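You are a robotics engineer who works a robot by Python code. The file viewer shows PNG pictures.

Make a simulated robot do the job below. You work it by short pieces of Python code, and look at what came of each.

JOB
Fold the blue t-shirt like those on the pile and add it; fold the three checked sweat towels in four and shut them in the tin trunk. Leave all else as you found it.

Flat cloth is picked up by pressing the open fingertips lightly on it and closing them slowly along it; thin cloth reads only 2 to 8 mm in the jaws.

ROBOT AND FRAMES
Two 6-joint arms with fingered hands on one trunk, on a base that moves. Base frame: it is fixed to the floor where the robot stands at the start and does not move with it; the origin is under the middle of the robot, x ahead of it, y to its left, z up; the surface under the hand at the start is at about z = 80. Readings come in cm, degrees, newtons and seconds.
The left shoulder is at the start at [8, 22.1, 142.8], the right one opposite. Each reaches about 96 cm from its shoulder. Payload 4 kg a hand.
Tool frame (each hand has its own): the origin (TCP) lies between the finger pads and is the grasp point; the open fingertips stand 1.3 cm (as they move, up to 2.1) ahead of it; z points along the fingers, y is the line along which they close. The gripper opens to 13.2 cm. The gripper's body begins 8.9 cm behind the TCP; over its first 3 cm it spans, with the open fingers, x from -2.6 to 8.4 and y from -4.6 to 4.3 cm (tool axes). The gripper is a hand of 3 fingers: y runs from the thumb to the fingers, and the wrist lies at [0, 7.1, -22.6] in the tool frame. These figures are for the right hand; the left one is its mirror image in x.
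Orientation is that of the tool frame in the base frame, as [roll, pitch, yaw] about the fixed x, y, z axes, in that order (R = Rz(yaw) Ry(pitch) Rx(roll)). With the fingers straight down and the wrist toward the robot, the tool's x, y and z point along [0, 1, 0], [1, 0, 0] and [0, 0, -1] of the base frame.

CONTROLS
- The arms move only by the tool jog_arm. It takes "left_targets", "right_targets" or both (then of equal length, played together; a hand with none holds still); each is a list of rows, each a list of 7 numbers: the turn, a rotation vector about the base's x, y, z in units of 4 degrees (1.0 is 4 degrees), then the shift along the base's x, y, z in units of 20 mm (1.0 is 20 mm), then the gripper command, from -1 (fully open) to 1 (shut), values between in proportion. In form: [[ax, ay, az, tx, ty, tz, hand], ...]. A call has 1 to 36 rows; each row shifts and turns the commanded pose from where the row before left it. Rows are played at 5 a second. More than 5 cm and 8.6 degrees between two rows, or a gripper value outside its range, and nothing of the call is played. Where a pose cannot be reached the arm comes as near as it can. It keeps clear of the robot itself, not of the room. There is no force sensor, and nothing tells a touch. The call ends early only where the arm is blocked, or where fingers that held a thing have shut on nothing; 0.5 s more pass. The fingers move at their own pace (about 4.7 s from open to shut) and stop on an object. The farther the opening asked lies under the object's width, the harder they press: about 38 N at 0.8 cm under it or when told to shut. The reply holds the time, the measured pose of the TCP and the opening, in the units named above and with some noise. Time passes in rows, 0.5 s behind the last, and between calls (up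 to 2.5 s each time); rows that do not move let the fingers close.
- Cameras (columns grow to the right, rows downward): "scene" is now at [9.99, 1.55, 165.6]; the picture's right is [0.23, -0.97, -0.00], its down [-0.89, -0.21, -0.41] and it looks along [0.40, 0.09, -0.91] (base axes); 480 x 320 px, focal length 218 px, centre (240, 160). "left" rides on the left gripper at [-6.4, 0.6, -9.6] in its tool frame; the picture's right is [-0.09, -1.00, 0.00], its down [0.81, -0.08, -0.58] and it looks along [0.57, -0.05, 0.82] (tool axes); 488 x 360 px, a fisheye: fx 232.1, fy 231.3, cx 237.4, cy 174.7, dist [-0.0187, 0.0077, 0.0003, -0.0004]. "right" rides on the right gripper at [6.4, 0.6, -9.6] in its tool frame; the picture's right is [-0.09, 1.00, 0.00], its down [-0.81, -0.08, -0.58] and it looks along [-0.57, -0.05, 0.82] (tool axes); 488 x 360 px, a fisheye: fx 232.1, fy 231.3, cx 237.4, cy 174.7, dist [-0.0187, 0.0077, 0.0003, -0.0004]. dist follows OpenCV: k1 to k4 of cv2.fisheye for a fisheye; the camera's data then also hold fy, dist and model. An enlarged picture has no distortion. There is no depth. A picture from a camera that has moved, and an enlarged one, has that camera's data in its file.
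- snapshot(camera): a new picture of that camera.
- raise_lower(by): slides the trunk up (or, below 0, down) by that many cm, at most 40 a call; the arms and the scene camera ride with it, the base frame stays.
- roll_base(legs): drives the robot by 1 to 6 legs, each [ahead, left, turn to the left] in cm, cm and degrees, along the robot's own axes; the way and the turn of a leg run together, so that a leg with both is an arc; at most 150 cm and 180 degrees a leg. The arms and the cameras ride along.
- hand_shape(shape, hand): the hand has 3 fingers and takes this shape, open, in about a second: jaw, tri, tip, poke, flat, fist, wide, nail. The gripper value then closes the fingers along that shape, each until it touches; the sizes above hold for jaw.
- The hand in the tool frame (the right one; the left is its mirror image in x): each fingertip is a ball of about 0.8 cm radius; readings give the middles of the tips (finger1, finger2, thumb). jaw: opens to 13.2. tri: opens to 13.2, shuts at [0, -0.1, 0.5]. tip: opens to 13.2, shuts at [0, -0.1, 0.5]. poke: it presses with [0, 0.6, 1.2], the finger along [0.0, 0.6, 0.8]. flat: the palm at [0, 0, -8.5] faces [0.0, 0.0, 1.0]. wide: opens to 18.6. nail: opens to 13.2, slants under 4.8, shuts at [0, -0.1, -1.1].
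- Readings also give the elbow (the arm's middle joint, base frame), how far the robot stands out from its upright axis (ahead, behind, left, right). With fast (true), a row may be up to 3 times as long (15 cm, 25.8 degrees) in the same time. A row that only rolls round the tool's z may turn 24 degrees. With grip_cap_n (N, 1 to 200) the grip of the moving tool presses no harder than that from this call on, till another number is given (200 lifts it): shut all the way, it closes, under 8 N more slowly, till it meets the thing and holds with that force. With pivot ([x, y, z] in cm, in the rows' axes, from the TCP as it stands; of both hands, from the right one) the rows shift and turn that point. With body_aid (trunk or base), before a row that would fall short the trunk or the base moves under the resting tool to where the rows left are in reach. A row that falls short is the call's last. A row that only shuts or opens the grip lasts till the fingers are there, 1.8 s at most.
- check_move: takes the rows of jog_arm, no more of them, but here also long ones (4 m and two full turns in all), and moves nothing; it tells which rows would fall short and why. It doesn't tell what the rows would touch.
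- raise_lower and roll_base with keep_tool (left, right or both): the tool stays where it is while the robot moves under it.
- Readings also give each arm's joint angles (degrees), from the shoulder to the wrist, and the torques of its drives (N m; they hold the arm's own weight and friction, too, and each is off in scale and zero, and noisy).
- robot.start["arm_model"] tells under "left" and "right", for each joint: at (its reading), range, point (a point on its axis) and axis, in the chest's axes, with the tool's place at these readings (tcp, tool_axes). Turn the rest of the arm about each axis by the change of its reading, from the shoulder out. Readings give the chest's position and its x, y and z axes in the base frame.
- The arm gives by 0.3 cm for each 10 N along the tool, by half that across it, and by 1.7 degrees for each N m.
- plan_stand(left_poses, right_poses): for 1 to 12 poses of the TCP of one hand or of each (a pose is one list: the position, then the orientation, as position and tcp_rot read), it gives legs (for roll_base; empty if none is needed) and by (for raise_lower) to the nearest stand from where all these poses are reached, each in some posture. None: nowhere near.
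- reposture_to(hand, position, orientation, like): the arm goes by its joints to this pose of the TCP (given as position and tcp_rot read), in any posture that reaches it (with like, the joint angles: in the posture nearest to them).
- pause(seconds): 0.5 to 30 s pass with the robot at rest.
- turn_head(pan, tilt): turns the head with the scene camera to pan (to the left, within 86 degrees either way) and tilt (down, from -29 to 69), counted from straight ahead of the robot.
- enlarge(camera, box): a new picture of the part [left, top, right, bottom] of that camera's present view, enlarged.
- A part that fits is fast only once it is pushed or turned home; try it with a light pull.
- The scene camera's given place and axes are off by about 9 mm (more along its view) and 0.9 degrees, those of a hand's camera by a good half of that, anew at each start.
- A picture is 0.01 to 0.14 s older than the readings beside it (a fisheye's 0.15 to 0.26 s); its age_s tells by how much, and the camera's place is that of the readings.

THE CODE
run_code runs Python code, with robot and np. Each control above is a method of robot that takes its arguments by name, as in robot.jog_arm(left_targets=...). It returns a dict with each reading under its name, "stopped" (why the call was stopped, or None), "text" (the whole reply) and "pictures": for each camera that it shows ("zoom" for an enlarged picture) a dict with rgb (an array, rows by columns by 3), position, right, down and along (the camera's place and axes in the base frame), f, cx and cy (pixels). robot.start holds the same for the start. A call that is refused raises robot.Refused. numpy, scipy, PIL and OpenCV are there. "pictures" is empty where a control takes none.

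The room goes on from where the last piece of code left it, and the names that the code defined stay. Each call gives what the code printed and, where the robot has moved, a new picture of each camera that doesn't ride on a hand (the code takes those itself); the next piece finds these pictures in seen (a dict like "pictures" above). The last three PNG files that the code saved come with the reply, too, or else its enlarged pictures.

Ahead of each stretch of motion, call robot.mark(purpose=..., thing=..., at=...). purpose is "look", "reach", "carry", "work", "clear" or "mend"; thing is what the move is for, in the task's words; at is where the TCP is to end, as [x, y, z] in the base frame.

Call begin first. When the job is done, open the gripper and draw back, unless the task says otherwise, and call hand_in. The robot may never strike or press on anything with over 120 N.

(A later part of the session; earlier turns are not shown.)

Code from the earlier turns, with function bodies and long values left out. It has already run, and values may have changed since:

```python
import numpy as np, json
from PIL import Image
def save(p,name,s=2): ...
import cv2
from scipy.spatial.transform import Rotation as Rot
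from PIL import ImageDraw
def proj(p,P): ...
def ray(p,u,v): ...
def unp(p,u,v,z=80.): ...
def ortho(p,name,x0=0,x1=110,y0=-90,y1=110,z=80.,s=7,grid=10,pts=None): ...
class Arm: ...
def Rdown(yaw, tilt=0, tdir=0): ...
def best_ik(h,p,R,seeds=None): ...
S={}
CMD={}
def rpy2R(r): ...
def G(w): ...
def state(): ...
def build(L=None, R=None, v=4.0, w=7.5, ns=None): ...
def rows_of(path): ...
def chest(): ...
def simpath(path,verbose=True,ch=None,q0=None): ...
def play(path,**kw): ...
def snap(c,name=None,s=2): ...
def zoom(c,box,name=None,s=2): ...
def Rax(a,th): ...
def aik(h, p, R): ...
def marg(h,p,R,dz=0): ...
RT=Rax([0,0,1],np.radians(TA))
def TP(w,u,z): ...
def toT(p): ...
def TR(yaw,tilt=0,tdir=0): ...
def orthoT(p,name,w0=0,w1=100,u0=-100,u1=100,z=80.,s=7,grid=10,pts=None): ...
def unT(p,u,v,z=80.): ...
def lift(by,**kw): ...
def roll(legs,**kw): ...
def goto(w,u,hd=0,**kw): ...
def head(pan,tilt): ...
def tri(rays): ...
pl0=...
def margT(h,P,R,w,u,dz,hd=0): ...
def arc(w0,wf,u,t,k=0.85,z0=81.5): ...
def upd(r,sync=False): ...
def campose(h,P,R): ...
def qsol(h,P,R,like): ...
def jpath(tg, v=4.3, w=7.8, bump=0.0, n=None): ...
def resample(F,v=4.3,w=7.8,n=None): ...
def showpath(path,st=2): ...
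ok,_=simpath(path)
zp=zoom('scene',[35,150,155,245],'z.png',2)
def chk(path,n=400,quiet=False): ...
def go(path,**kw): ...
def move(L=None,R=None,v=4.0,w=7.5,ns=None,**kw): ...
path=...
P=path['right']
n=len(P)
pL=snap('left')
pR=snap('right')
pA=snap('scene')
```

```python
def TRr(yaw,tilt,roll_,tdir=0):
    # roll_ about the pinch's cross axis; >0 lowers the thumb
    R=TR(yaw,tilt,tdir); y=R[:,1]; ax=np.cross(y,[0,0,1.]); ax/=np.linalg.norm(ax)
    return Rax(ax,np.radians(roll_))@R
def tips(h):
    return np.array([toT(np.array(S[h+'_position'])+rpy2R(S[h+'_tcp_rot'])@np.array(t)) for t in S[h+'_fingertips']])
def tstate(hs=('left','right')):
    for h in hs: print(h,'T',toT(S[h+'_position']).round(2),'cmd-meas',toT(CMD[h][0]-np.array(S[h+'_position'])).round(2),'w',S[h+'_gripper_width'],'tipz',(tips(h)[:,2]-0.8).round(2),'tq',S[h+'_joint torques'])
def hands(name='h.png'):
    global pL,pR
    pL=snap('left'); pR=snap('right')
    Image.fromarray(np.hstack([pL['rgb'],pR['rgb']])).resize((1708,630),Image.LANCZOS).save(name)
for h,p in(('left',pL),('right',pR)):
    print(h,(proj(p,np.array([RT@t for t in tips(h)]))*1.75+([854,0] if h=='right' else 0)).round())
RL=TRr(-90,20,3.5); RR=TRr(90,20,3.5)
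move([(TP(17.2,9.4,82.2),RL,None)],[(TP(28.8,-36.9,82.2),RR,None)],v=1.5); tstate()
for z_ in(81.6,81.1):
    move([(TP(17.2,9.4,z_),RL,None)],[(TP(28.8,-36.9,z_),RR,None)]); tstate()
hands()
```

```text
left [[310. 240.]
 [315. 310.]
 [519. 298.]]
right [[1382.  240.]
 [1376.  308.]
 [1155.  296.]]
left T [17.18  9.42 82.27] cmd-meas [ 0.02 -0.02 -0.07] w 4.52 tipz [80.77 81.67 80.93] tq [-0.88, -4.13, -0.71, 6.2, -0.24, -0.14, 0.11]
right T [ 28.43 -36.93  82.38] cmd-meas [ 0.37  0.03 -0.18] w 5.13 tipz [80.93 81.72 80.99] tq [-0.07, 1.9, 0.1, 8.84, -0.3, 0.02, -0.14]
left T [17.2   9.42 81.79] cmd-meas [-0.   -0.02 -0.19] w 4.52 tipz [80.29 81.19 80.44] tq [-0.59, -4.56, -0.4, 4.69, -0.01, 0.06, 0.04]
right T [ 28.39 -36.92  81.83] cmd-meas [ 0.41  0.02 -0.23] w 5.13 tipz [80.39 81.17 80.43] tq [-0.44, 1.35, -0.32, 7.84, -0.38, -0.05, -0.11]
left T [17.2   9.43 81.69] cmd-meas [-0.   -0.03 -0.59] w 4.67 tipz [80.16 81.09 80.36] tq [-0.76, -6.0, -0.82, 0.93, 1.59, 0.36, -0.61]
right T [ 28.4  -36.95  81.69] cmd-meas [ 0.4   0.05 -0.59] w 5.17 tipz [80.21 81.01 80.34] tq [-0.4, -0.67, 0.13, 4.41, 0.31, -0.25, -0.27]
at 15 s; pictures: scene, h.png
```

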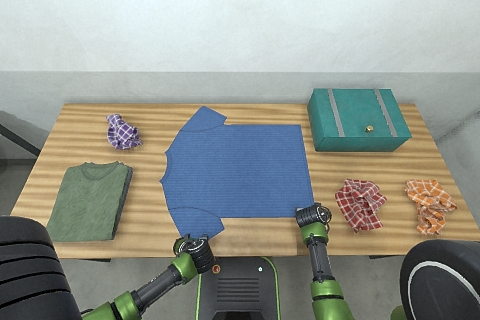

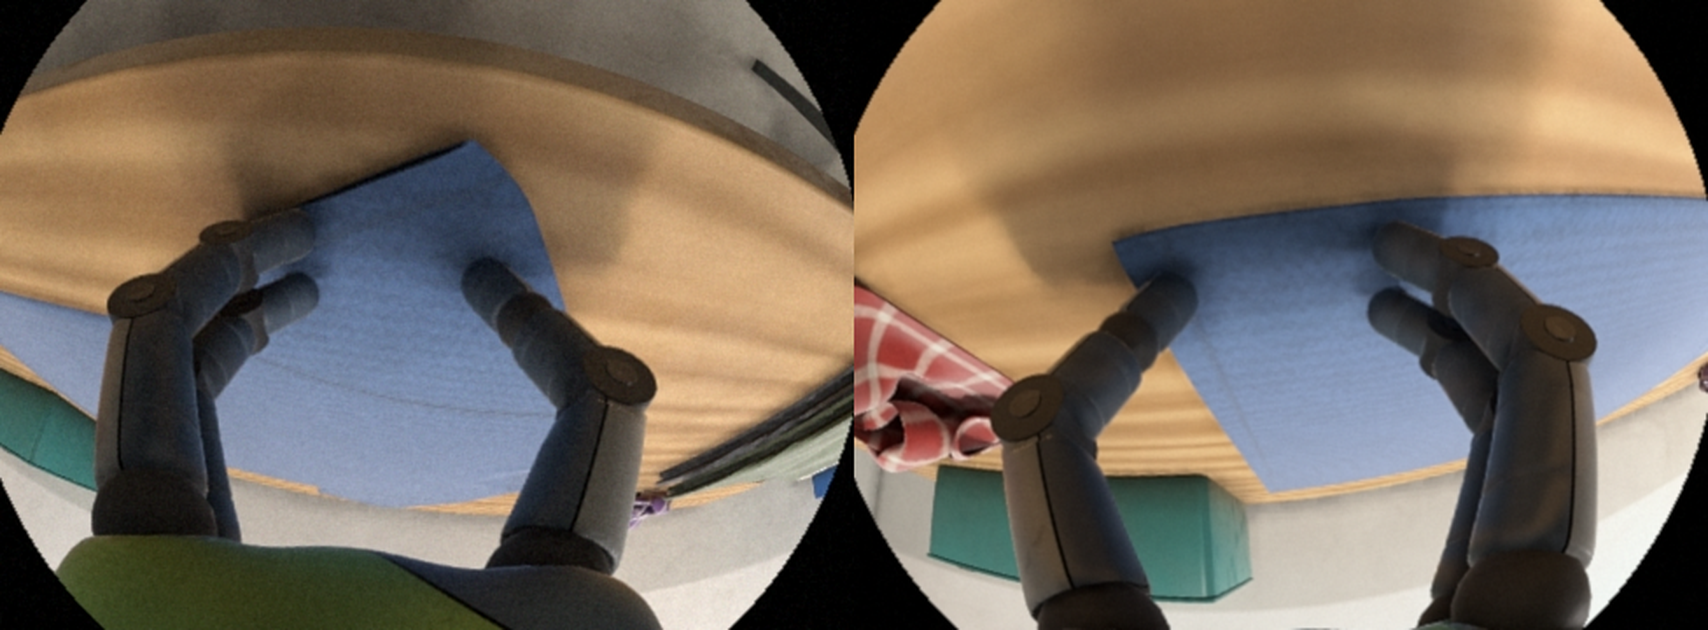

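```python
CAL=[('left',pL,tips('left').copy()),('right',pR,tips('right').copy())]
move([(None,None,1.0),(None,None,1.0)],[(None,None,1.0),(None,None,1.0)],ns=[11,2]); tstate()
robot.mark(purpose='work',thing='blue t-shirt',at=TP(56,9.4,83).tolist())
move([(TP(18.5,9.4,87),None,None)],[(TP(29.5,-37.5,84),None,None)],v=2); tstate()
hands()
```

```text
left T [17.24  9.2  81.48] cmd-meas [-0.04  0.2  -0.38] w 0.91 tipz [80.2  81.08 80.83] tq [-0.01, -8.88, -1.35, 2.33, 0.18, -0.67, -0.39]
right T [ 28.41 -36.92  81.58] cmd-meas [ 0.39  0.02 -0.48] w 1.03 tipz [80.14 81.16 81.03] tq [0.48, -0.3, -0.02, 5.4, -0.44, -0.32, -0.38]
left T [18.54  9.42 87.04] cmd-meas [-0.04 -0.02 -0.04] w 0.68 tipz [85.64 86.58 86.39] tq [-0.25, -5.29, -0.78, 5.98, -0.57, -0.32, 0.15]
right T [ 29.14 -37.57  84.19] cmd-meas [ 0.36  0.07 -0.19] w 0.53 tipz [82.6  83.66 83.45] tq [-0.15, 1.87, -0.5, 9.23, -0.53, -0.01, -0.09]
at 21 s; pictures: scene, h.png
```

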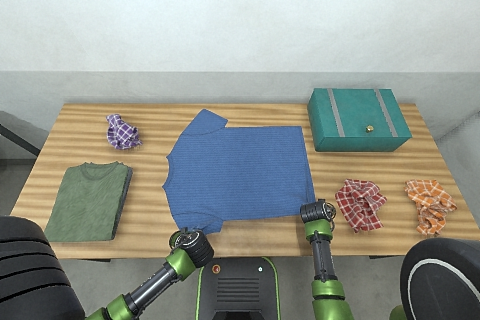

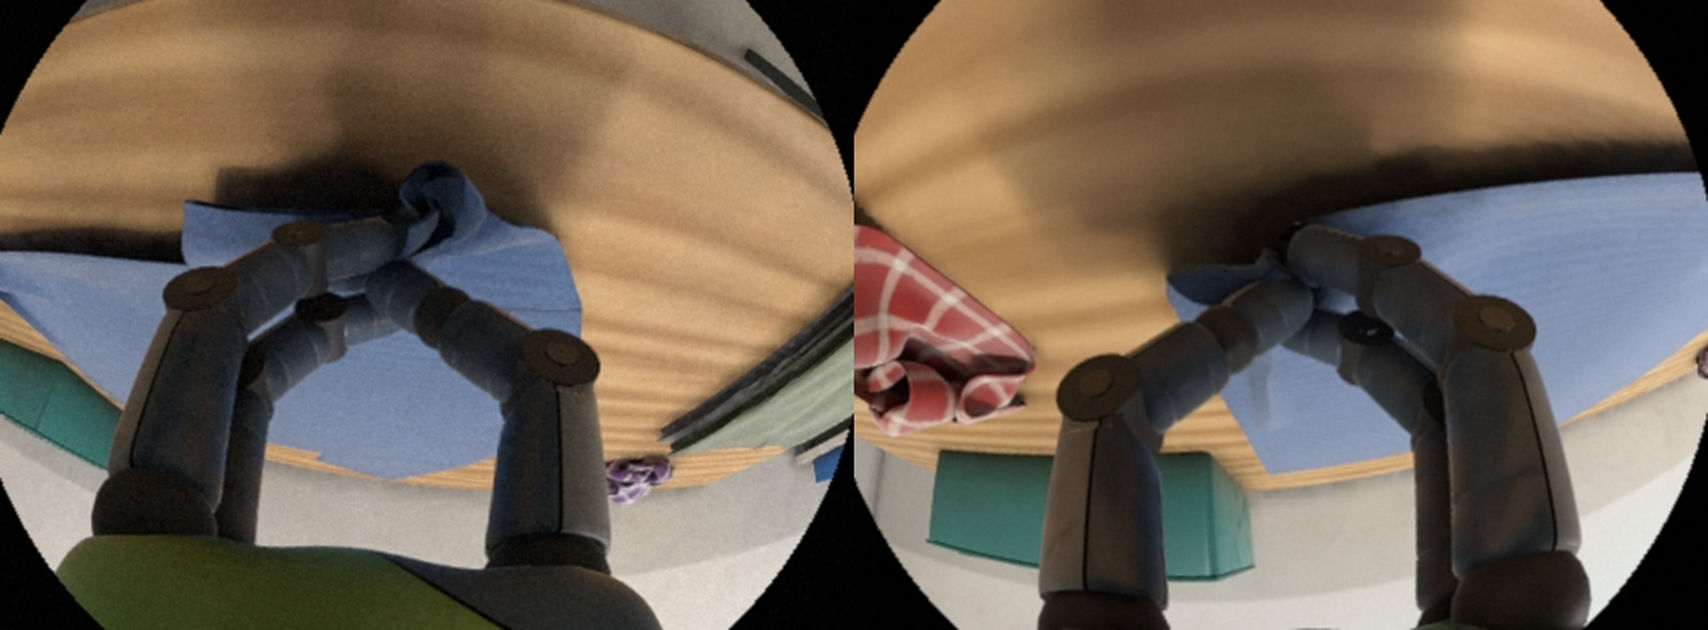

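```python
def view(w0=5,w1=95,u0=-55,u1=45,z=80.3,s=10,name='o.png',grid=5,pts=None):
    p=snap('scene')
    c=proj(p,np.array([TP(w,u,z) for w in(w0,w1) for u in(u0,u1)]))
    b=[max(0,c[:,0].min()),max(0,c[:,1].min()),min(480,c[:,0].max()),min(320,c[:,1].max())]
    zz=zoom('scene',b); orthoT(zz,name,w0,w1,u0,u1,z,s,grid,pts); return zz
zz=view(); state()
```

```text
left [15.42, 13.95, 87.04] [176.1, -20.2, 16.6] w 0.68 q [-46.1, -35.2, 0.0, 112.5, -37.2, -94.3, -32.8] cmd-meas [-0.03 -0.03 -0.04]
right [37.97, -28.62, 84.19] [175.9, 19.8, -165.9] w 0.53 q [4.5, -24.3, 0.0, 101.9, -39.9, -62.2, -72.7] cmd-meas [ 0.33  0.17 -0.19]
base [-4.49, -9.42, 14.9] chest [-4.56, -9.75, 152.67] t 21.3 stopped None
at 21 s; pictures: o.png
```

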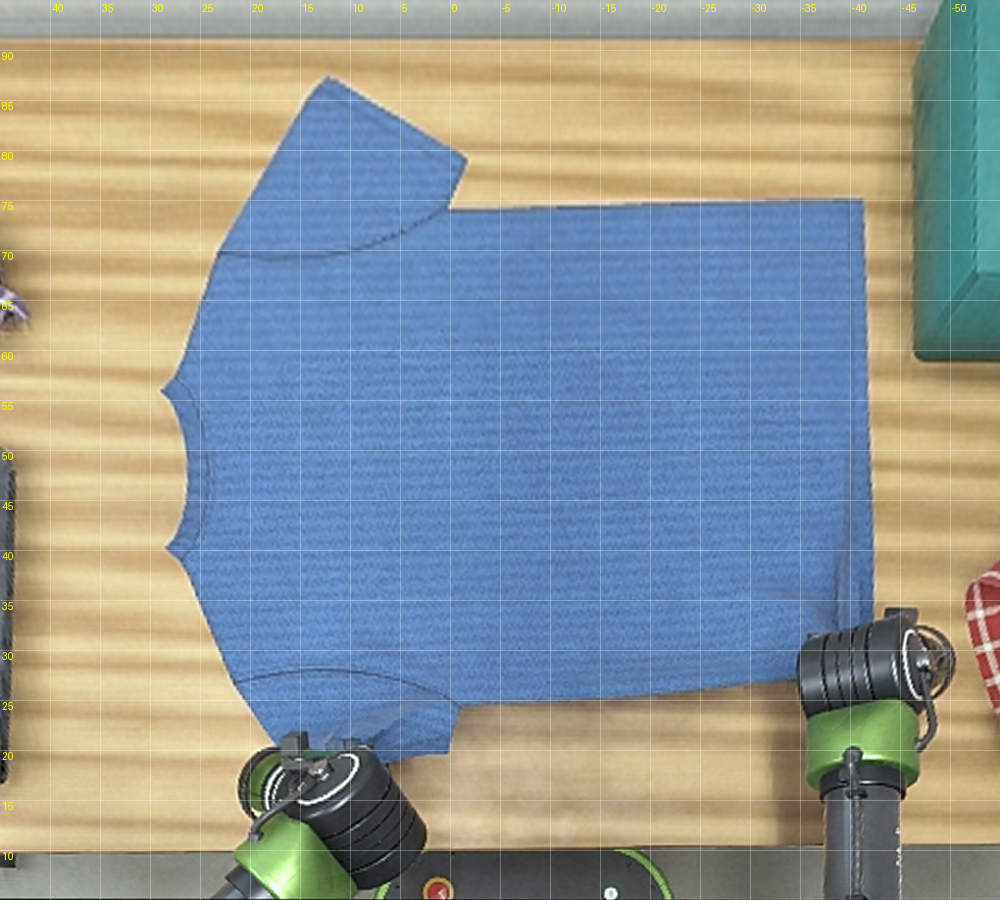

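```python
def ell(h,end,apex,t1=1.0,R1=None,tR=0.5,g=None):
    a=toT(CMD[h][0]); b=np.array(end,float); R0=CMD[h][1]; g0=CMD[h][2]
    rv=np.zeros(3) if R1 is None else Rot.from_matrix(R1@R0.T).as_rotvec()
    def f(t):
        t=t*t1; s=(1-np.cos(np.pi*t))/2; s=0.75*s+0.25*t
        p=a+(b-a)*s; p[2]+=(apex-(a[2]+b[2])/2)*np.sin(np.pi*t)
        k=np.clip((t-tR)/(1-tR),0,1)
        return [RT@p,Rot.from_rotvec(rv*k).as_matrix()@R0,g0 if g is None else g0+(g-g0)*t]
    return f
path=resample({'left':ell('left',(51,8.6,87),96.5,R1=TRr(-90,8,3.5)),'right':ell('right',(42,-36.2,84.5),87.8,R1=TRr(90,-5,3.5),tR=0.3)},v=2.4)
showpath(path); simpath(path); go(path); tstate()
zz=view(); hands()
```

```text
left [[19, 9, 89], [23, 9, 93], [27, 9, 95], [31, 9, 96], [36, 9, 96], [41, 9, 96], [45, 9, 94], [49, 9, 91], [51, 9, 87]]
right [[30, -37, 85], [31, -37, 86], [33, -37, 87], [34, -37, 88], [36, -37, 88], [38, -37, 88], [40, -36, 87], [41, -36, 86], [42, -36, 84]]
left rows 17 maxerr 0.00 bad [] qmin [-43. -35.   0.  64. -41. -98. -73.] qmax [-13.  18.   0. 121. -37. -85. -38.] end [-13.  18.   0.  64. -37. -85. -70.] step 9
right rows 17 maxerr 0.01 bad [] qmin [  0. -23.   0.  71. -40. -86. -88.] qmax [  3.  10.   0. 104. -37. -64. -72.] end [  0.  10.   0.  71. -37. -86. -88.] step 5
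left T [51.05  8.52 86.99] cmd-meas [-0.05  0.08  0.01] w 0.68 tipz [85.82 86.36 86.36] tq [0.32, 19.84, -0.51, 6.52, -0.53, 0.07, -0.03]
right T [ 41.69 -36.28  84.65] cmd-meas [ 0.31  0.08 -0.15] w 0.38 tipz [83.56 83.58 83.93] tq [-0.78, 17.59, -0.49, 8.23, -0.44, -0.08, -0.12]
at 26 s; pictures: scene, o.png, h.png
```

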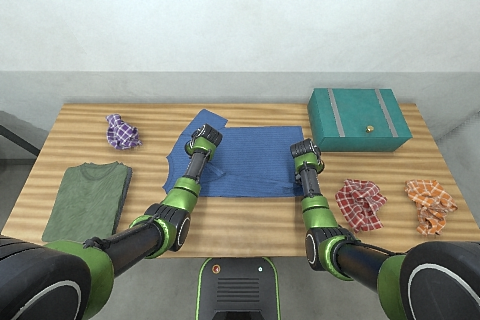

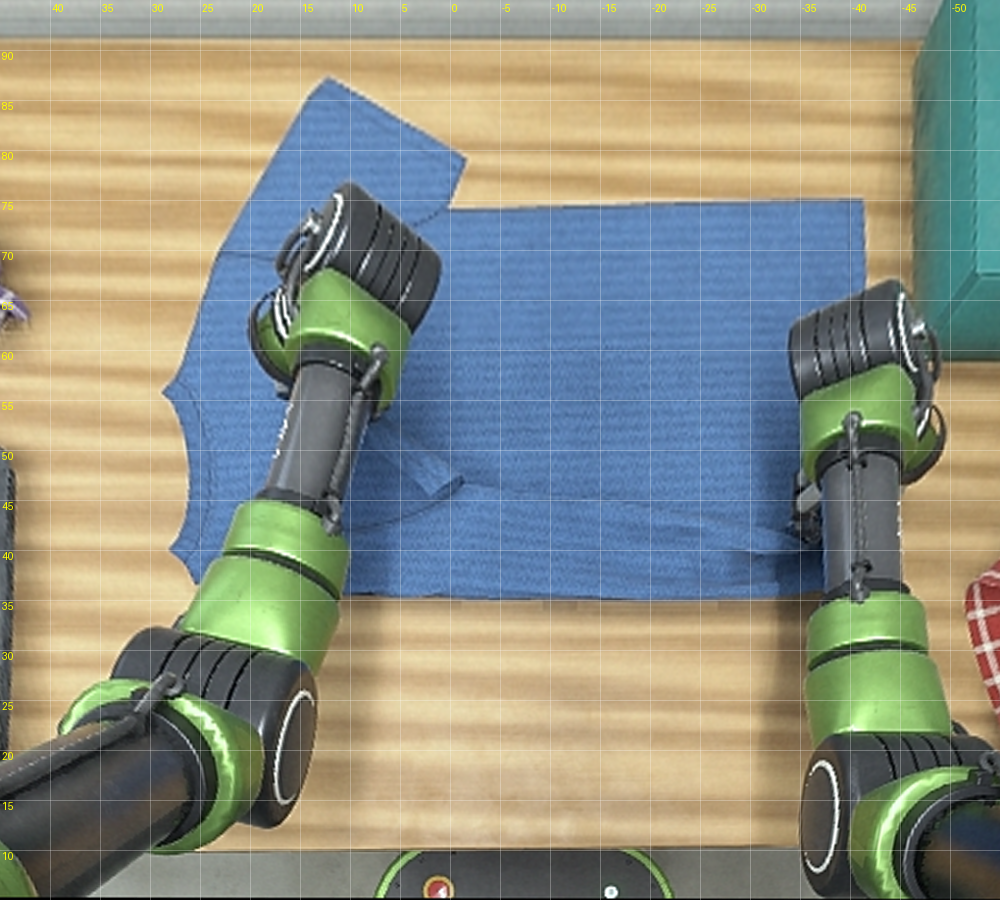

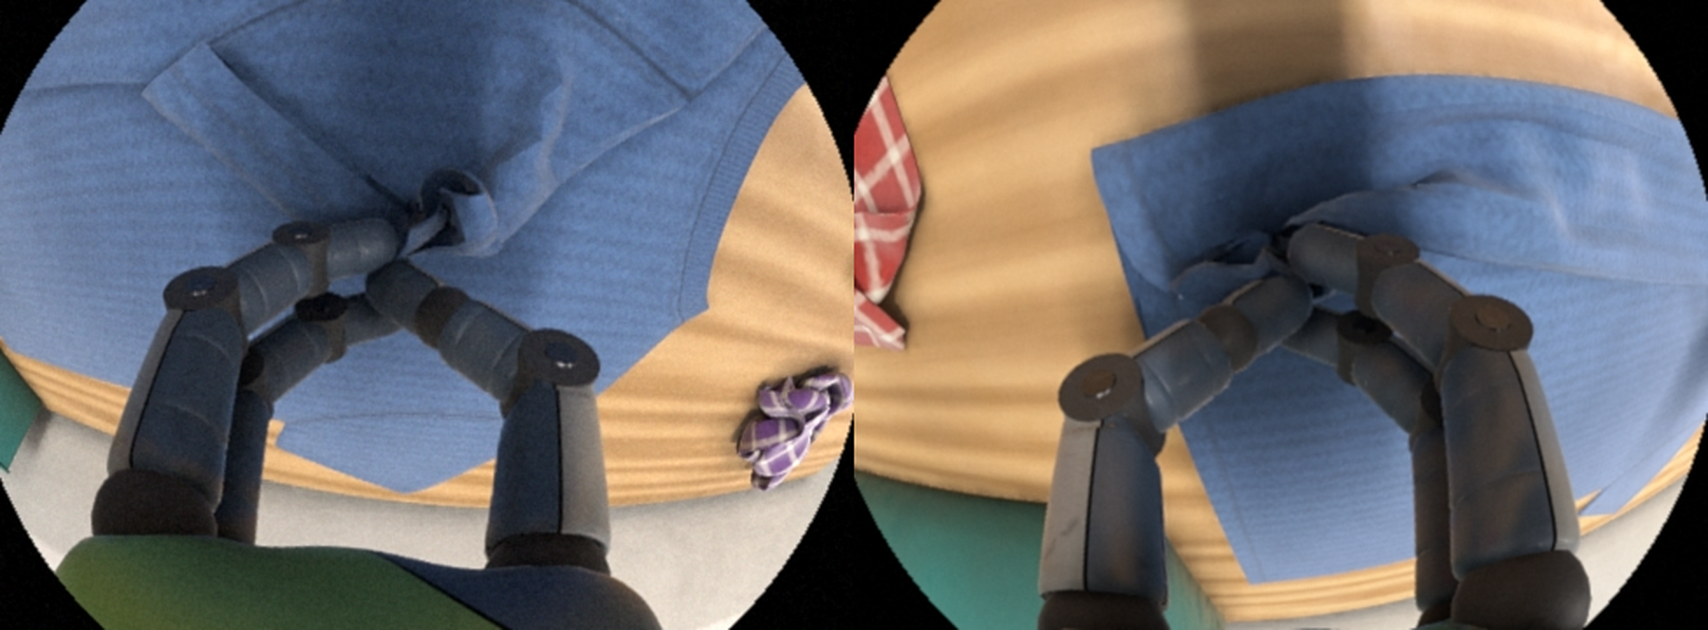

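```python
move([(TP(53,9.2,83.3),TRr(-90,0,2),None)],[(TP(43.3,-37.5,82.9),TRr(90,-16,2),None)],v=1.5)
robot.mark(purpose='clear',thing='blue t-shirt',at=TP(58,9,89).tolist())
move([(None,None,G(3)),(TP(56.5,9.2,83.6),TRr(-90,8,2),G(4.6)),(TP(60,9.2,89),TRr(-90,22,2),None)],[(None,None,G(3)),(TP(46.5,-37.5,83.2),TRr(90,-8,2),G(4.6)),(TP(52,-36,89),TRr(90,10,2),None)],v=[2,1.5,3],ns=[5,0,0])
tstate(); zz=view(); hands()
```

```text
left T [60.09  9.19 88.99] cmd-meas [-0.09  0.01  0.01] w 4.45 tipz [87.25 88.19 87.74] tq [-0.02, 22.8, -0.45, 7.44, -0.42, 0.11, 0.09]
right T [ 51.63 -36.1   89.11] cmd-meas [ 0.37  0.1  -0.11] w 4.41 tipz [87.62 88.05 87.74] tq [-0.21, 20.01, -0.63, 8.48, -0.45, -0.1, -0.24]
at 32 s; pictures: scene, o.png, h.png
```

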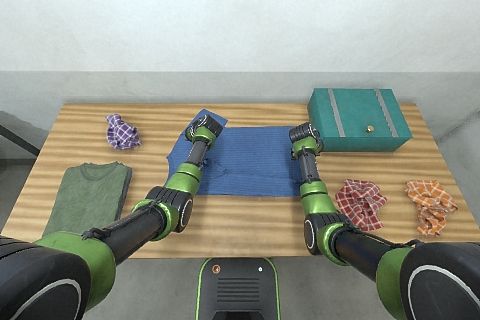

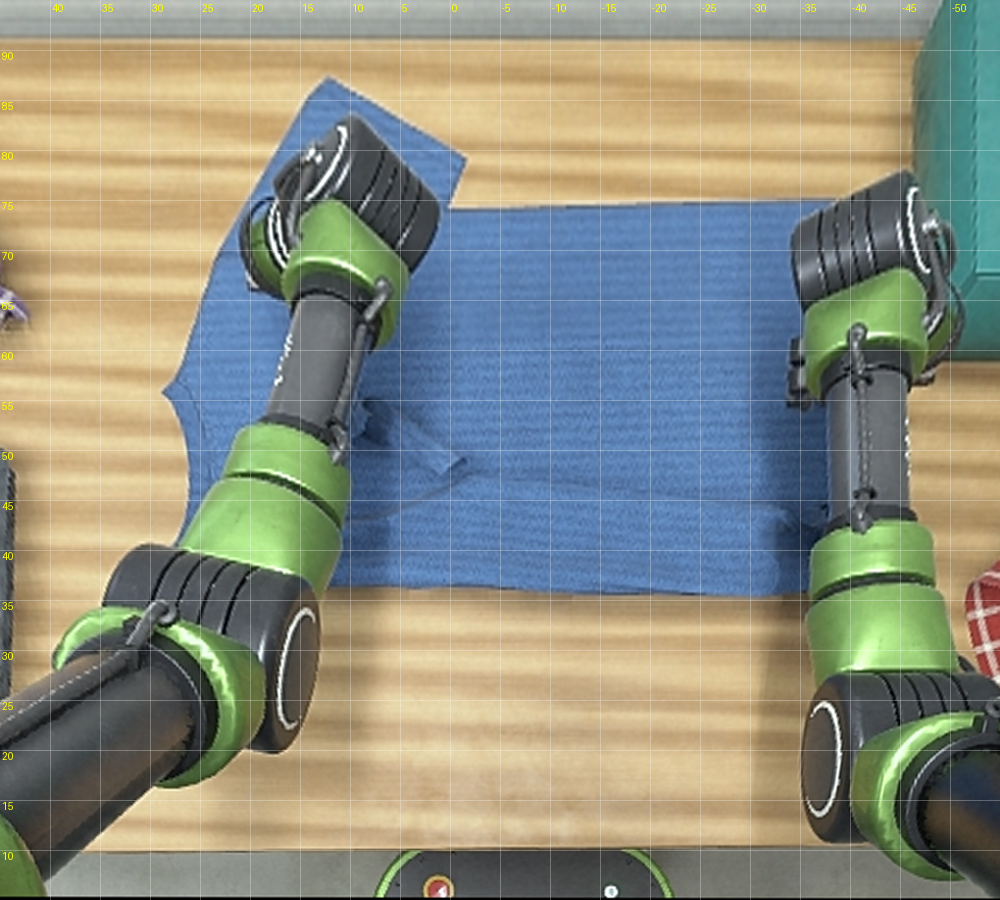

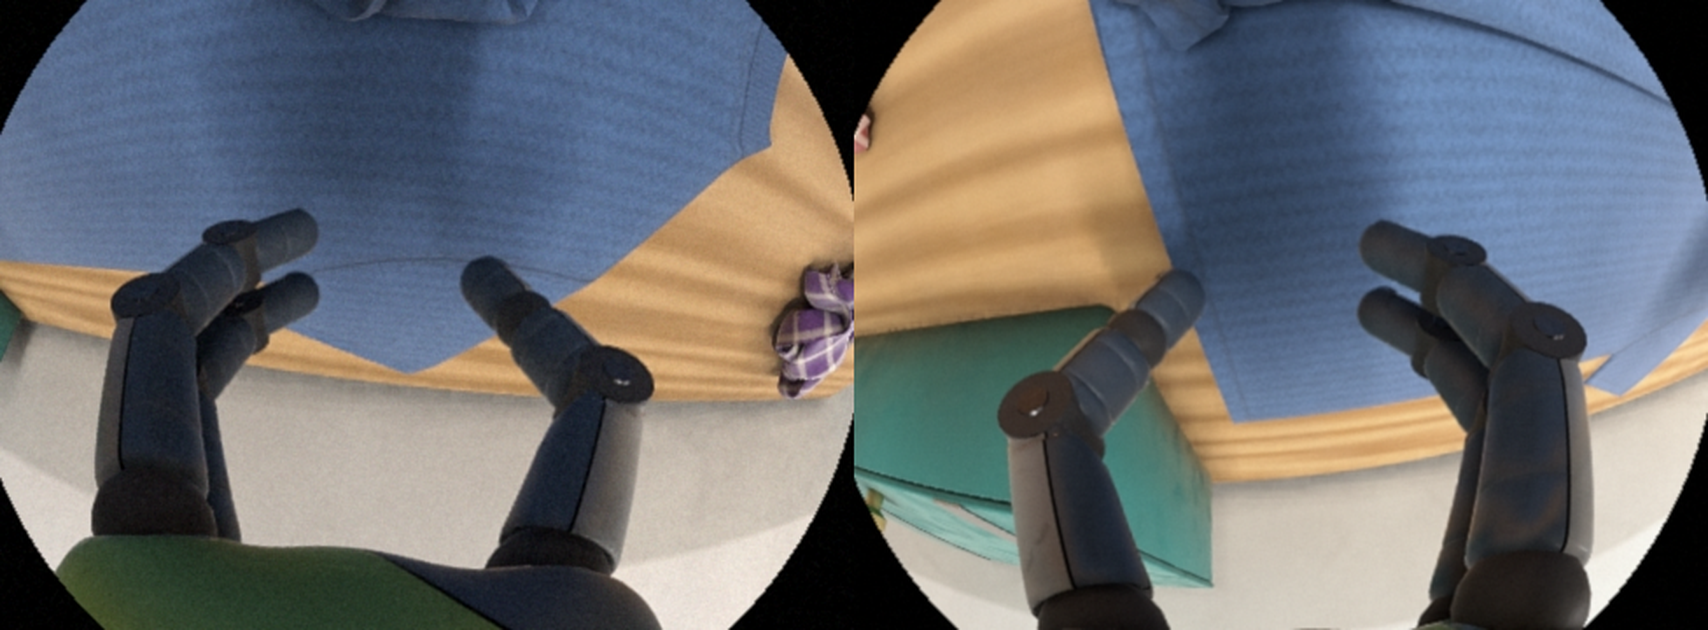

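```python
a=zoom('scene',[175,135,255,200]); b=zoom('scene',[265,150,335,205])
Image.fromarray(np.hstack([cv2.resize(a['rgb'],(800,640)),cv2.resize(b['rgb'],(800,640))])).save('z.png')
a=zoom('left',[120,0,360,90]); b=zoom('right',[100,0,340,90])
print(a['rgb'].shape,b['rgb'].shape)
Image.fromarray(np.vstack([cv2.resize(a['rgb'],(1200,600)),cv2.resize(b['rgb'],(1200,600))])).save('z2.png')
```

```text
(488, 488, 3) (488, 488, 3)
at 32 s; pictures: z.png, z2.png
```

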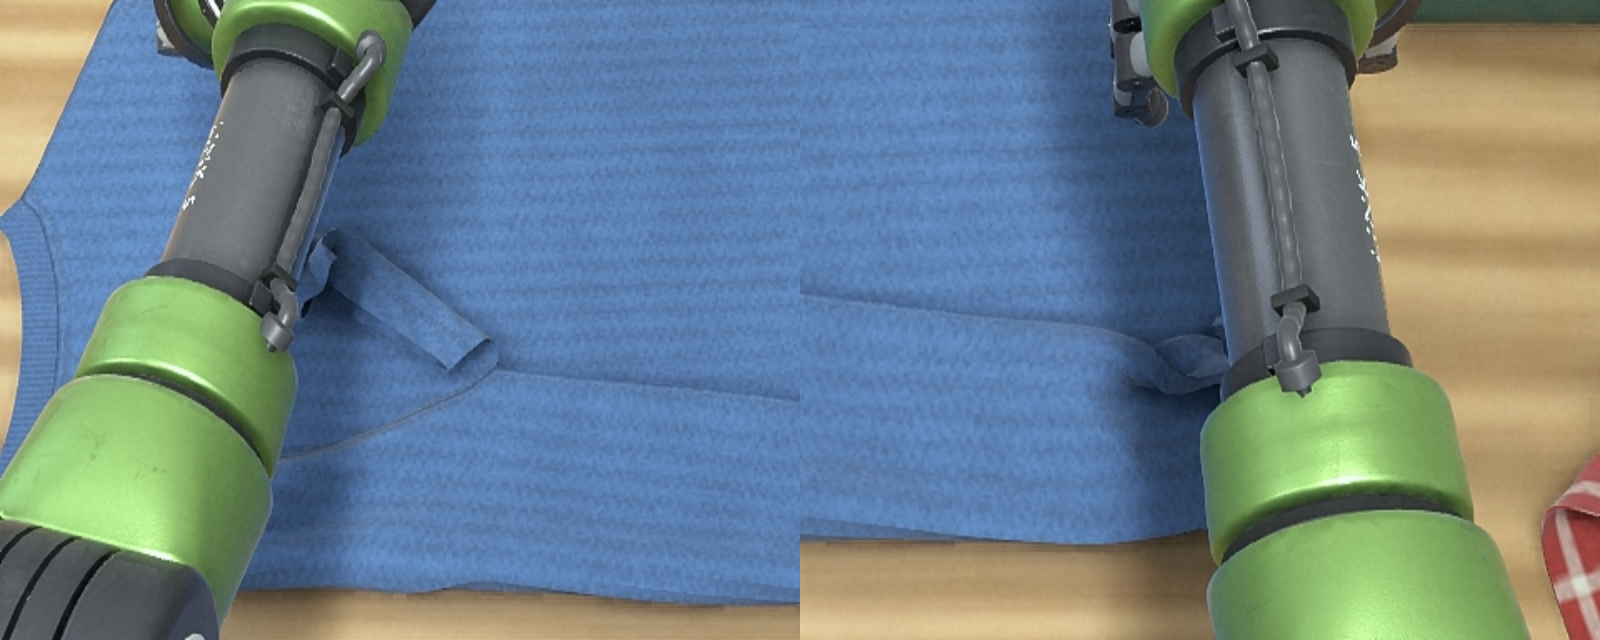

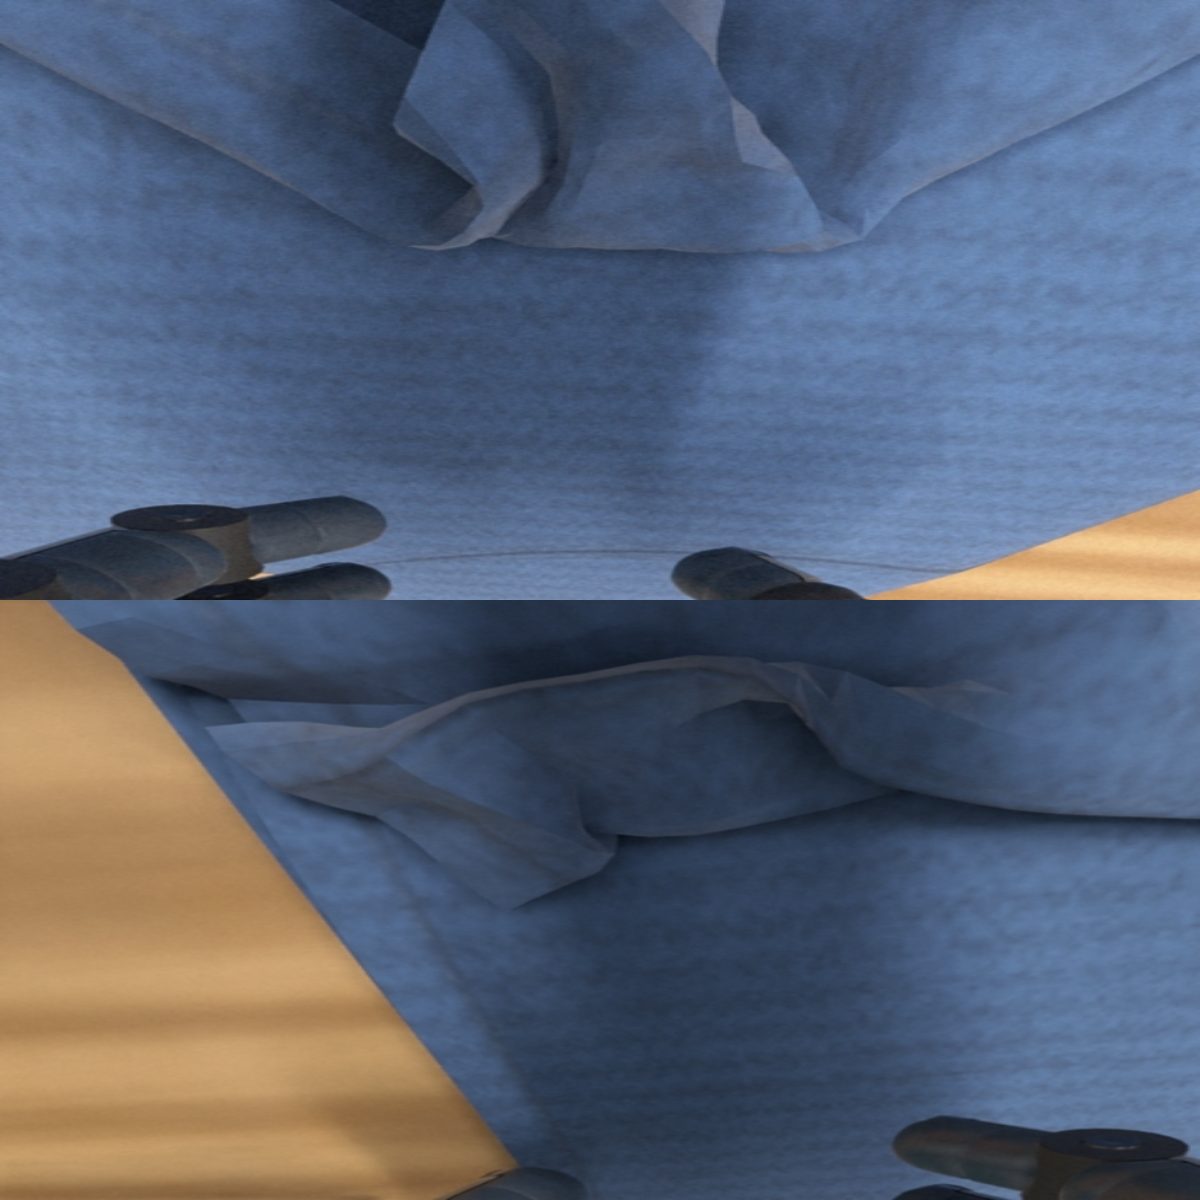

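```python
def pose(P,R): return [float(a) for a in np.r_[P,Rot.from_matrix(R).as_euler('xyz',degrees=True)]]
print('far hem',unT(pR,(1232-854)/1.75,421/1.75,80.2).round(1),'tip',unT(pL,410/1.75,372/1.75,80.2).round(1),'cuff',unT(pR,(1622-854)/1.75,395/1.75,80.2).round(1))
for tl in(20,30,42):
    r=robot.plan_stand(left_poses=[pose(TP(85,10,82),TR(-90,tl)),pose(TP(47,10,84),TR(-90,45))],right_poses=[pose(TP(74,-37,82),TR(90,tl)),pose(TP(58,-37,84),TR(90,45))])
    print(tl,r['text'][:400])
print(S['stands out'],S['trunk travel left (down, up)'])
for w in(0,3):
  for dz in(-6,-10,-14):
    print(w,dz,[round(margT('left',TP(85,10,82),TR(-90,t),w,-13,dz)) for t in(25,30,35,40,45)],[round(margT('right',TP(74,-37,82),TR(90,t),w,-13,dz)) for t in(0,10,20,30)],round(margT('left',TP(66,10,96),TR(-90,45),w,-13,dz)),round(margT('left',TP(48,10,85),TR(-90,46),w,-13,dz)))
```

```text
far hem [ 74.5 -40.9  80.2] tip [85.6 10.3 80.2] cuff [86.2 12.2 80.2]
20 legs: [[15.0, 0.0, 0.0]]
by: -30.0
30 legs: [[15.0, 0.0, 0.0]]
by: -30.0
42 legs: [[15.0, 0.0, 0.0]]
by: -30.0
[70.0, 29.0, 30.0, 35.0] [-77.9, 6.1]
0 -6 [-99, -99, -99, -99, -99] [-99, 24, 38, 44] 35 29
0 -10 [-99, -99, 4, 17, 22] [5, 29, 33, 39] 30 23
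0 -14 [-99, 14, 24, 30, 34] [22, 24, 28, 34] 26 17
3 -6 [-99, -99, 15, 22, 25] [19, 30, 35, 41] 33 26
3 -10 [13, 24, 30, 34, 37] [23, 25, 30, 37] 29 20
3 -14 [27, 34, 39, 43, 46] [17, 20, 25, 32] 24 14
at 32 s; pictures: scene
```

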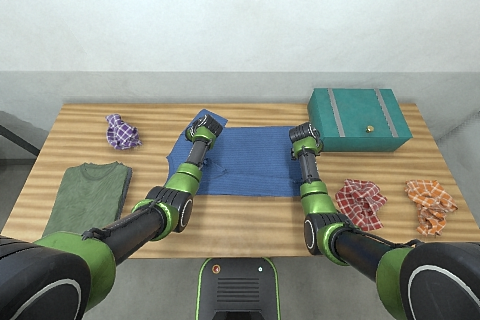

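```python
DC={'left':np.zeros(3),'right':np.zeros(3)}
def tipview(h,p,T,d):
    q=dict(p); q['position']=p['position']+d[0]*p['right']+d[1]*p['down']+d[2]*p['along']
    s=5; x0,y0=140,100; im=Image.fromarray(p['rgb'][y0:y0+100,x0:x0+200]).resize((200*s,100*s),Image.LANCZOS); dr=ImageDraw.Draw(im)
    for t in T:
        P=RT@t; v=P-q['position']; v/=np.linalg.norm(v); a=np.cross(v,[0,0,1.]); a/=np.linalg.norm(a); b=np.cross(v,a)
        c=proj(q,np.array([P+0.8*(np.cos(k)*a+np.sin(k)*b) for k in np.linspace(0,2*np.pi,30)]))
        dr.line([((x+.5-x0)*s,(y+.5-y0)*s) for x,y in c],fill=(255,0,0))
    return np.array(im)
Image.fromarray(np.vstack([tipview('left',pL,tips('left'),[0.6,0.4,0]),tipview('right',pR,tips('right'),[-0.45,0,0])])).save('z.png')
```

```text
at 32 s; pictures: z.png
```

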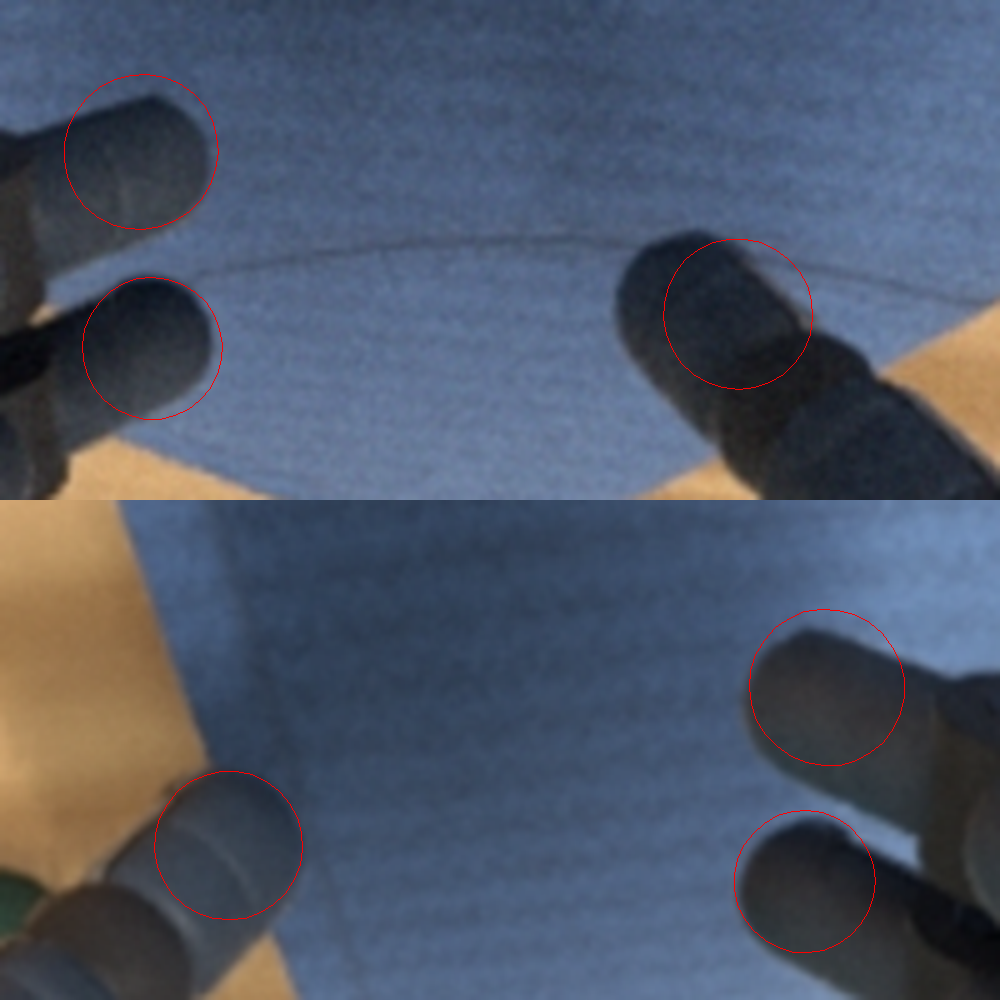

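```python
from scipy.optimize import least_squares
obs={'left':[(145,160),(148,343),(683,297)],'right':[(812,197),(805,386),(235,345)]}
DT={}
for h,p in(('left',pL),('right',pR)):
    T=np.array([RT@t for t in tips(h)]); o=np.array(obs[h])/5+[140,100]-.5
    if h=='right' : pass
    def res(d):
        q=dict(p); q['position']=p['position']+d[0]*p['right']+d[1]*p['down']+d[2]*p['along']; return np.r_[(proj(q,T)-o).ravel(),d*1.0]
    f=least_squares(res,np.zeros(3)); d=f.x; print(h,d.round(2),f.fun.round(1))
    DT[h]=rpy2R(S[h+'_tcp_rot']).T@(d[0]*p['right']+d[1]*p['down']+d[2]*p['along']); DC[h]=d
def fixh(h,p):
    d=DC[h]; q=dict(p); q['position']=p['position']+d[0]*p['right']+d[1]*p['down']+d[2]*p['along']; return q
a=fixh('left',CAL[0][1]); b=fixh('right',CAL[1][1])
print('tip',unT(a,472/1.75-.2,140/1.75-.2,80.2).round(1),'hem',unT(b,(1114-854)/1.75-.2,241/1.75-.2,80.2).round(1))
a=fixh('left',pL); b=fixh('right',pR)
print('far hem',unT(b,(1232-854)/1.75-.2,421/1.75-.2,80.2).round(1),'tip',unT(a,410/1.75-.2,372/1.75-.2,80.2).round(1),'collar',unT(a,771/1.75-.2,147/1.75-.2,80.2).round(1))
a=fixh('left',pl0)
for q in((487,152),(407,360),(579,185)): print(unT(a,q[0]/2-.25,q[1]/2-.25,80.2).round(1))
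```

```text
left [ 0.98  0.57 -1.23] [-0.7 -0.3  0.7 -1.2  0.1  1.5  1.   0.6 -1.2]
right [-0.45 -0.03 -0.33] [ 1.3 -0.4 -1.5 -0.4  0.1  0.8 -0.5 -0.  -0.3]
tip [12.7 11.4 80.2] hem [ 26.6 -41.8  80.2]
far hem [ 74.5 -41.5  80.2] tip [87.2 11.3 80.2] collar [55.5 28.4 80.2]
[80.3 -1.4 80.2]
[88.7 12.2 80.2]
[75.5  0.5 80.2]
at 32 s; pictures: none, as the robot has not moved
```

```python
def snap(c,name=None,s=2):
    p=robot.snapshot(camera=c)['pictures'][c]
    if c!='scene': p=dict(p); p['position']=p['position']+rpy2R(S[c+'_tcp_rot'])@DT[c]
    if name: save(p,name,s)
    return p
def zoom(c,box,name=None,s=2):
    p=robot.enlarge(camera=c,box=[int(b) for b in box])['pictures']['zoom']
    if c!='scene': p=dict(p); p['position']=p['position']+rpy2R(S[c+'_tcp_rot'])@DT[c]
    if name: save(p,name,s)
    return p
def hL(x,y,z=80.2): return unT(pL,x/1.75-.2,y/1.75-.2,z).round(1)
def hR(x,y,z=80.2): return unT(pR,(x-854)/1.75-.2,y/1.75-.2,z).round(1)
print([round(margT('left',TP(83.7,9.8,82),TR(-90,t),3,-8,-10)) for t in(25,30,35,40)])
robot.mark(purpose='reach',thing='blue t-shirt',at=TP(83.7,9.8,82).tolist())
roll([[10,0,0]]); print(toT(np.r_[S['robot x, y, heading'][:2],0]))
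r=lift(-20,keep_tool='both'); state()
```

```text
[18, 27, 33, 37]
[ 3.20909012 -8.13601503  0.        ]
left [65.25, 27.09, 89.09] [177.7, -22.0, 16.0] w 4.45 q [-12.1, 23.8, 0.0, 90.1, -42.3, -99.2, -81.7] cmd-meas [0. 0. 0.]
right [68.86, -18.8, 89.18] [177.7, 9.9, -165.3] w 4.41 q [-0.7, 17.5, 0.0, 102.2, -39.7, -106.0, -101.7] cmd-meas [0. 0. 0.]
base [5.23, -7.01, 15.3] chest [5.42, -7.13, 132.82] t 37.2 stopped None
at 37 s; pictures: scene
```

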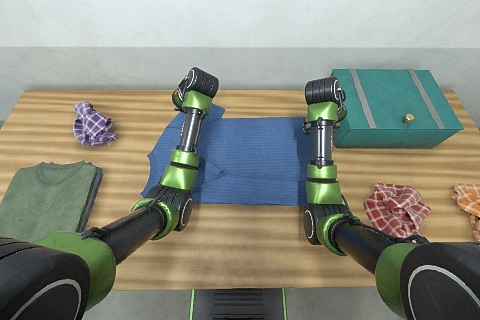

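```python
RL=TRr(-90,30,6); RR=TRr(90,10,1.5)
move([(TP(80,9.8,86.5),RL,G(3.8)),(TP(83.6,9.8,83.2),None,None)],[(TP(70,-37.2,86),RR,G(4)),(TP(72.6,-37.6,83.2),None,None)],v=[3.5,2.5]); tstate(); hands()
print(tips('left').round(1),tips('right').round(1))
```

```text
left T [83.57  9.84 83.15] cmd-meas [ 0.03 -0.04  0.05] w 3.8 tipz [81.56 82.81 81.72] tq [0.44, 29.17, -0.64, 8.02, -0.38, 0.27, 0.06]
right T [ 72.58 -37.57  83.14] cmd-meas [ 0.02 -0.03  0.06] w 3.91 tipz [81.61 82.12 81.81] tq [-0.53, 27.7, -0.42, 9.45, -0.49, -0.05, -0.12]
[[82.8  7.2 82.4]
 [84.9  7.3 83.6]
 [83.8 12.6 82.5]] [[ 71.5 -34.7  82.4]
 [ 73.9 -34.8  82.9]
 [ 72.6 -40.5  82.6]]
at 40 s; pictures: scene, h.png
```

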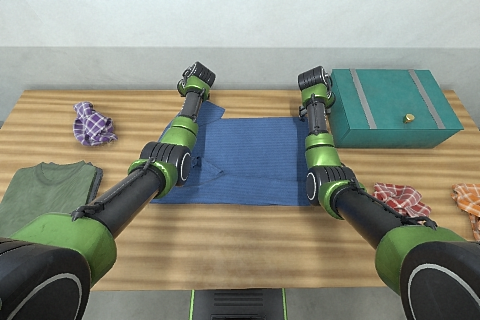

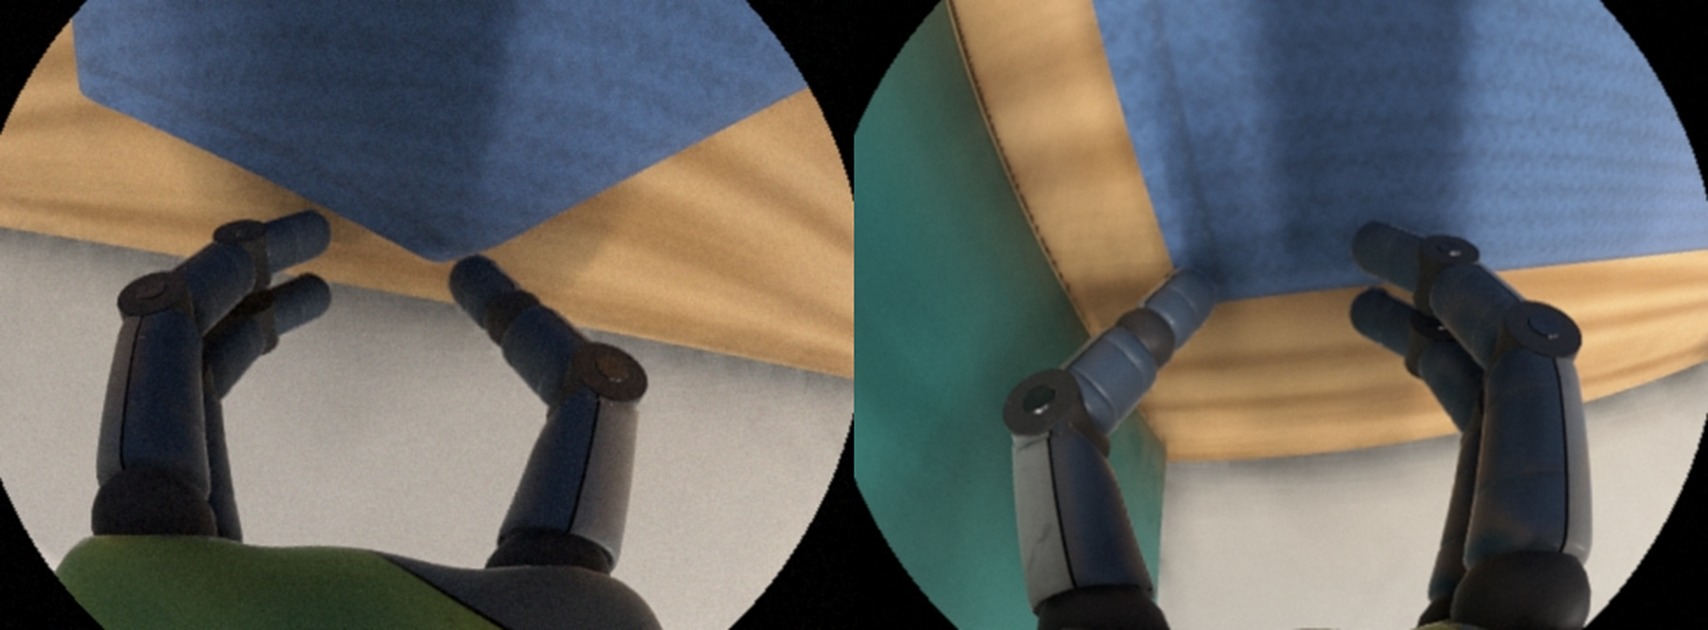

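```python
tip=hL(440,262); e1=hR(1300,293); e2=hR(1168,255); print(tip,hL(80,95),hL(700,140),e1,e2)
def tipoff(R,wd):
    T=np.array([[1.2,wd/2+.8,.48],[-1.2,wd/2+.8,.48],[0,-wd/2-.9,.4]])@R.T
    return T[:,2].min()-0.8
PLg=np.array([tip[0]-2.9,tip[1]-1.2,80.2-tipoff(RL,3.8)-0.35]); PRg=np.array([e1[0]-1.7,e2[1]+0.9+2.85,80.2-tipoff(RR,3.9)-0.35])
print(PLg,PRg)
assert abs(PLg[0]-83.6)<2 and abs(PRg[0]-72.6)<1.5
move([(TP(*PLg),None,None)],[(TP(*PRg),None,None)],v=0.8); tstate()
move([(None,None,1.0),(None,None,1.0)],[(TP(*(PRg+[0,1.5,0])),None,1.0),(None,None,1.0)],ns=[9,2])
robot.mark(purpose='work',thing='blue t-shirt',at=TP(48,10,83).tolist())
move([(TP(*(PLg+[-1.5,0,3.5])),None,None)],[(TP(*(PRg+[-1.0,1.5,2])),None,None)],v=2); tstate(); hands()
```

```text
[86.8 11.7 80.2] [78.7 -2.4 80.2] [77.4 17.9 80.2] [ 75.3 -36.9  80.2] [ 72.8 -41.6  80.2]
[83.9        10.5        81.37790127] [ 73.6        -37.85        81.25886554]
left T [83.86 10.51 81.74] cmd-meas [ 0.04 -0.01 -0.36] w 3.8 tipz [80.14 81.4  80.32] tq [0.76, 25.19, -0.66, 5.22, -0.21, -0.15, -0.27]
right T [ 73.57 -37.8   81.64] cmd-meas [ 0.03 -0.05 -0.38] w 3.95 tipz [80.22 80.63 80.31] tq [0.05, 24.34, -0.89, 5.79, -0.16, 0.15, -0.1]
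left T [82.4  10.55 84.84] cmd-meas [-0.   -0.05  0.04] w 0.49 tipz [83.25 84.5  84.31] tq [0.2, 28.09, -0.85, 7.8, -0.3, 0.23, 0.01]
right T [ 72.66 -36.33  83.14] cmd-meas [-0.06 -0.02  0.12] w 0.0 tipz [81.75 82.06 82.23] tq [-0.25, 28.3, -0.29, 9.73, -0.42, -0.17, -0.17]
at 45 s; pictures: scene, h.png
```

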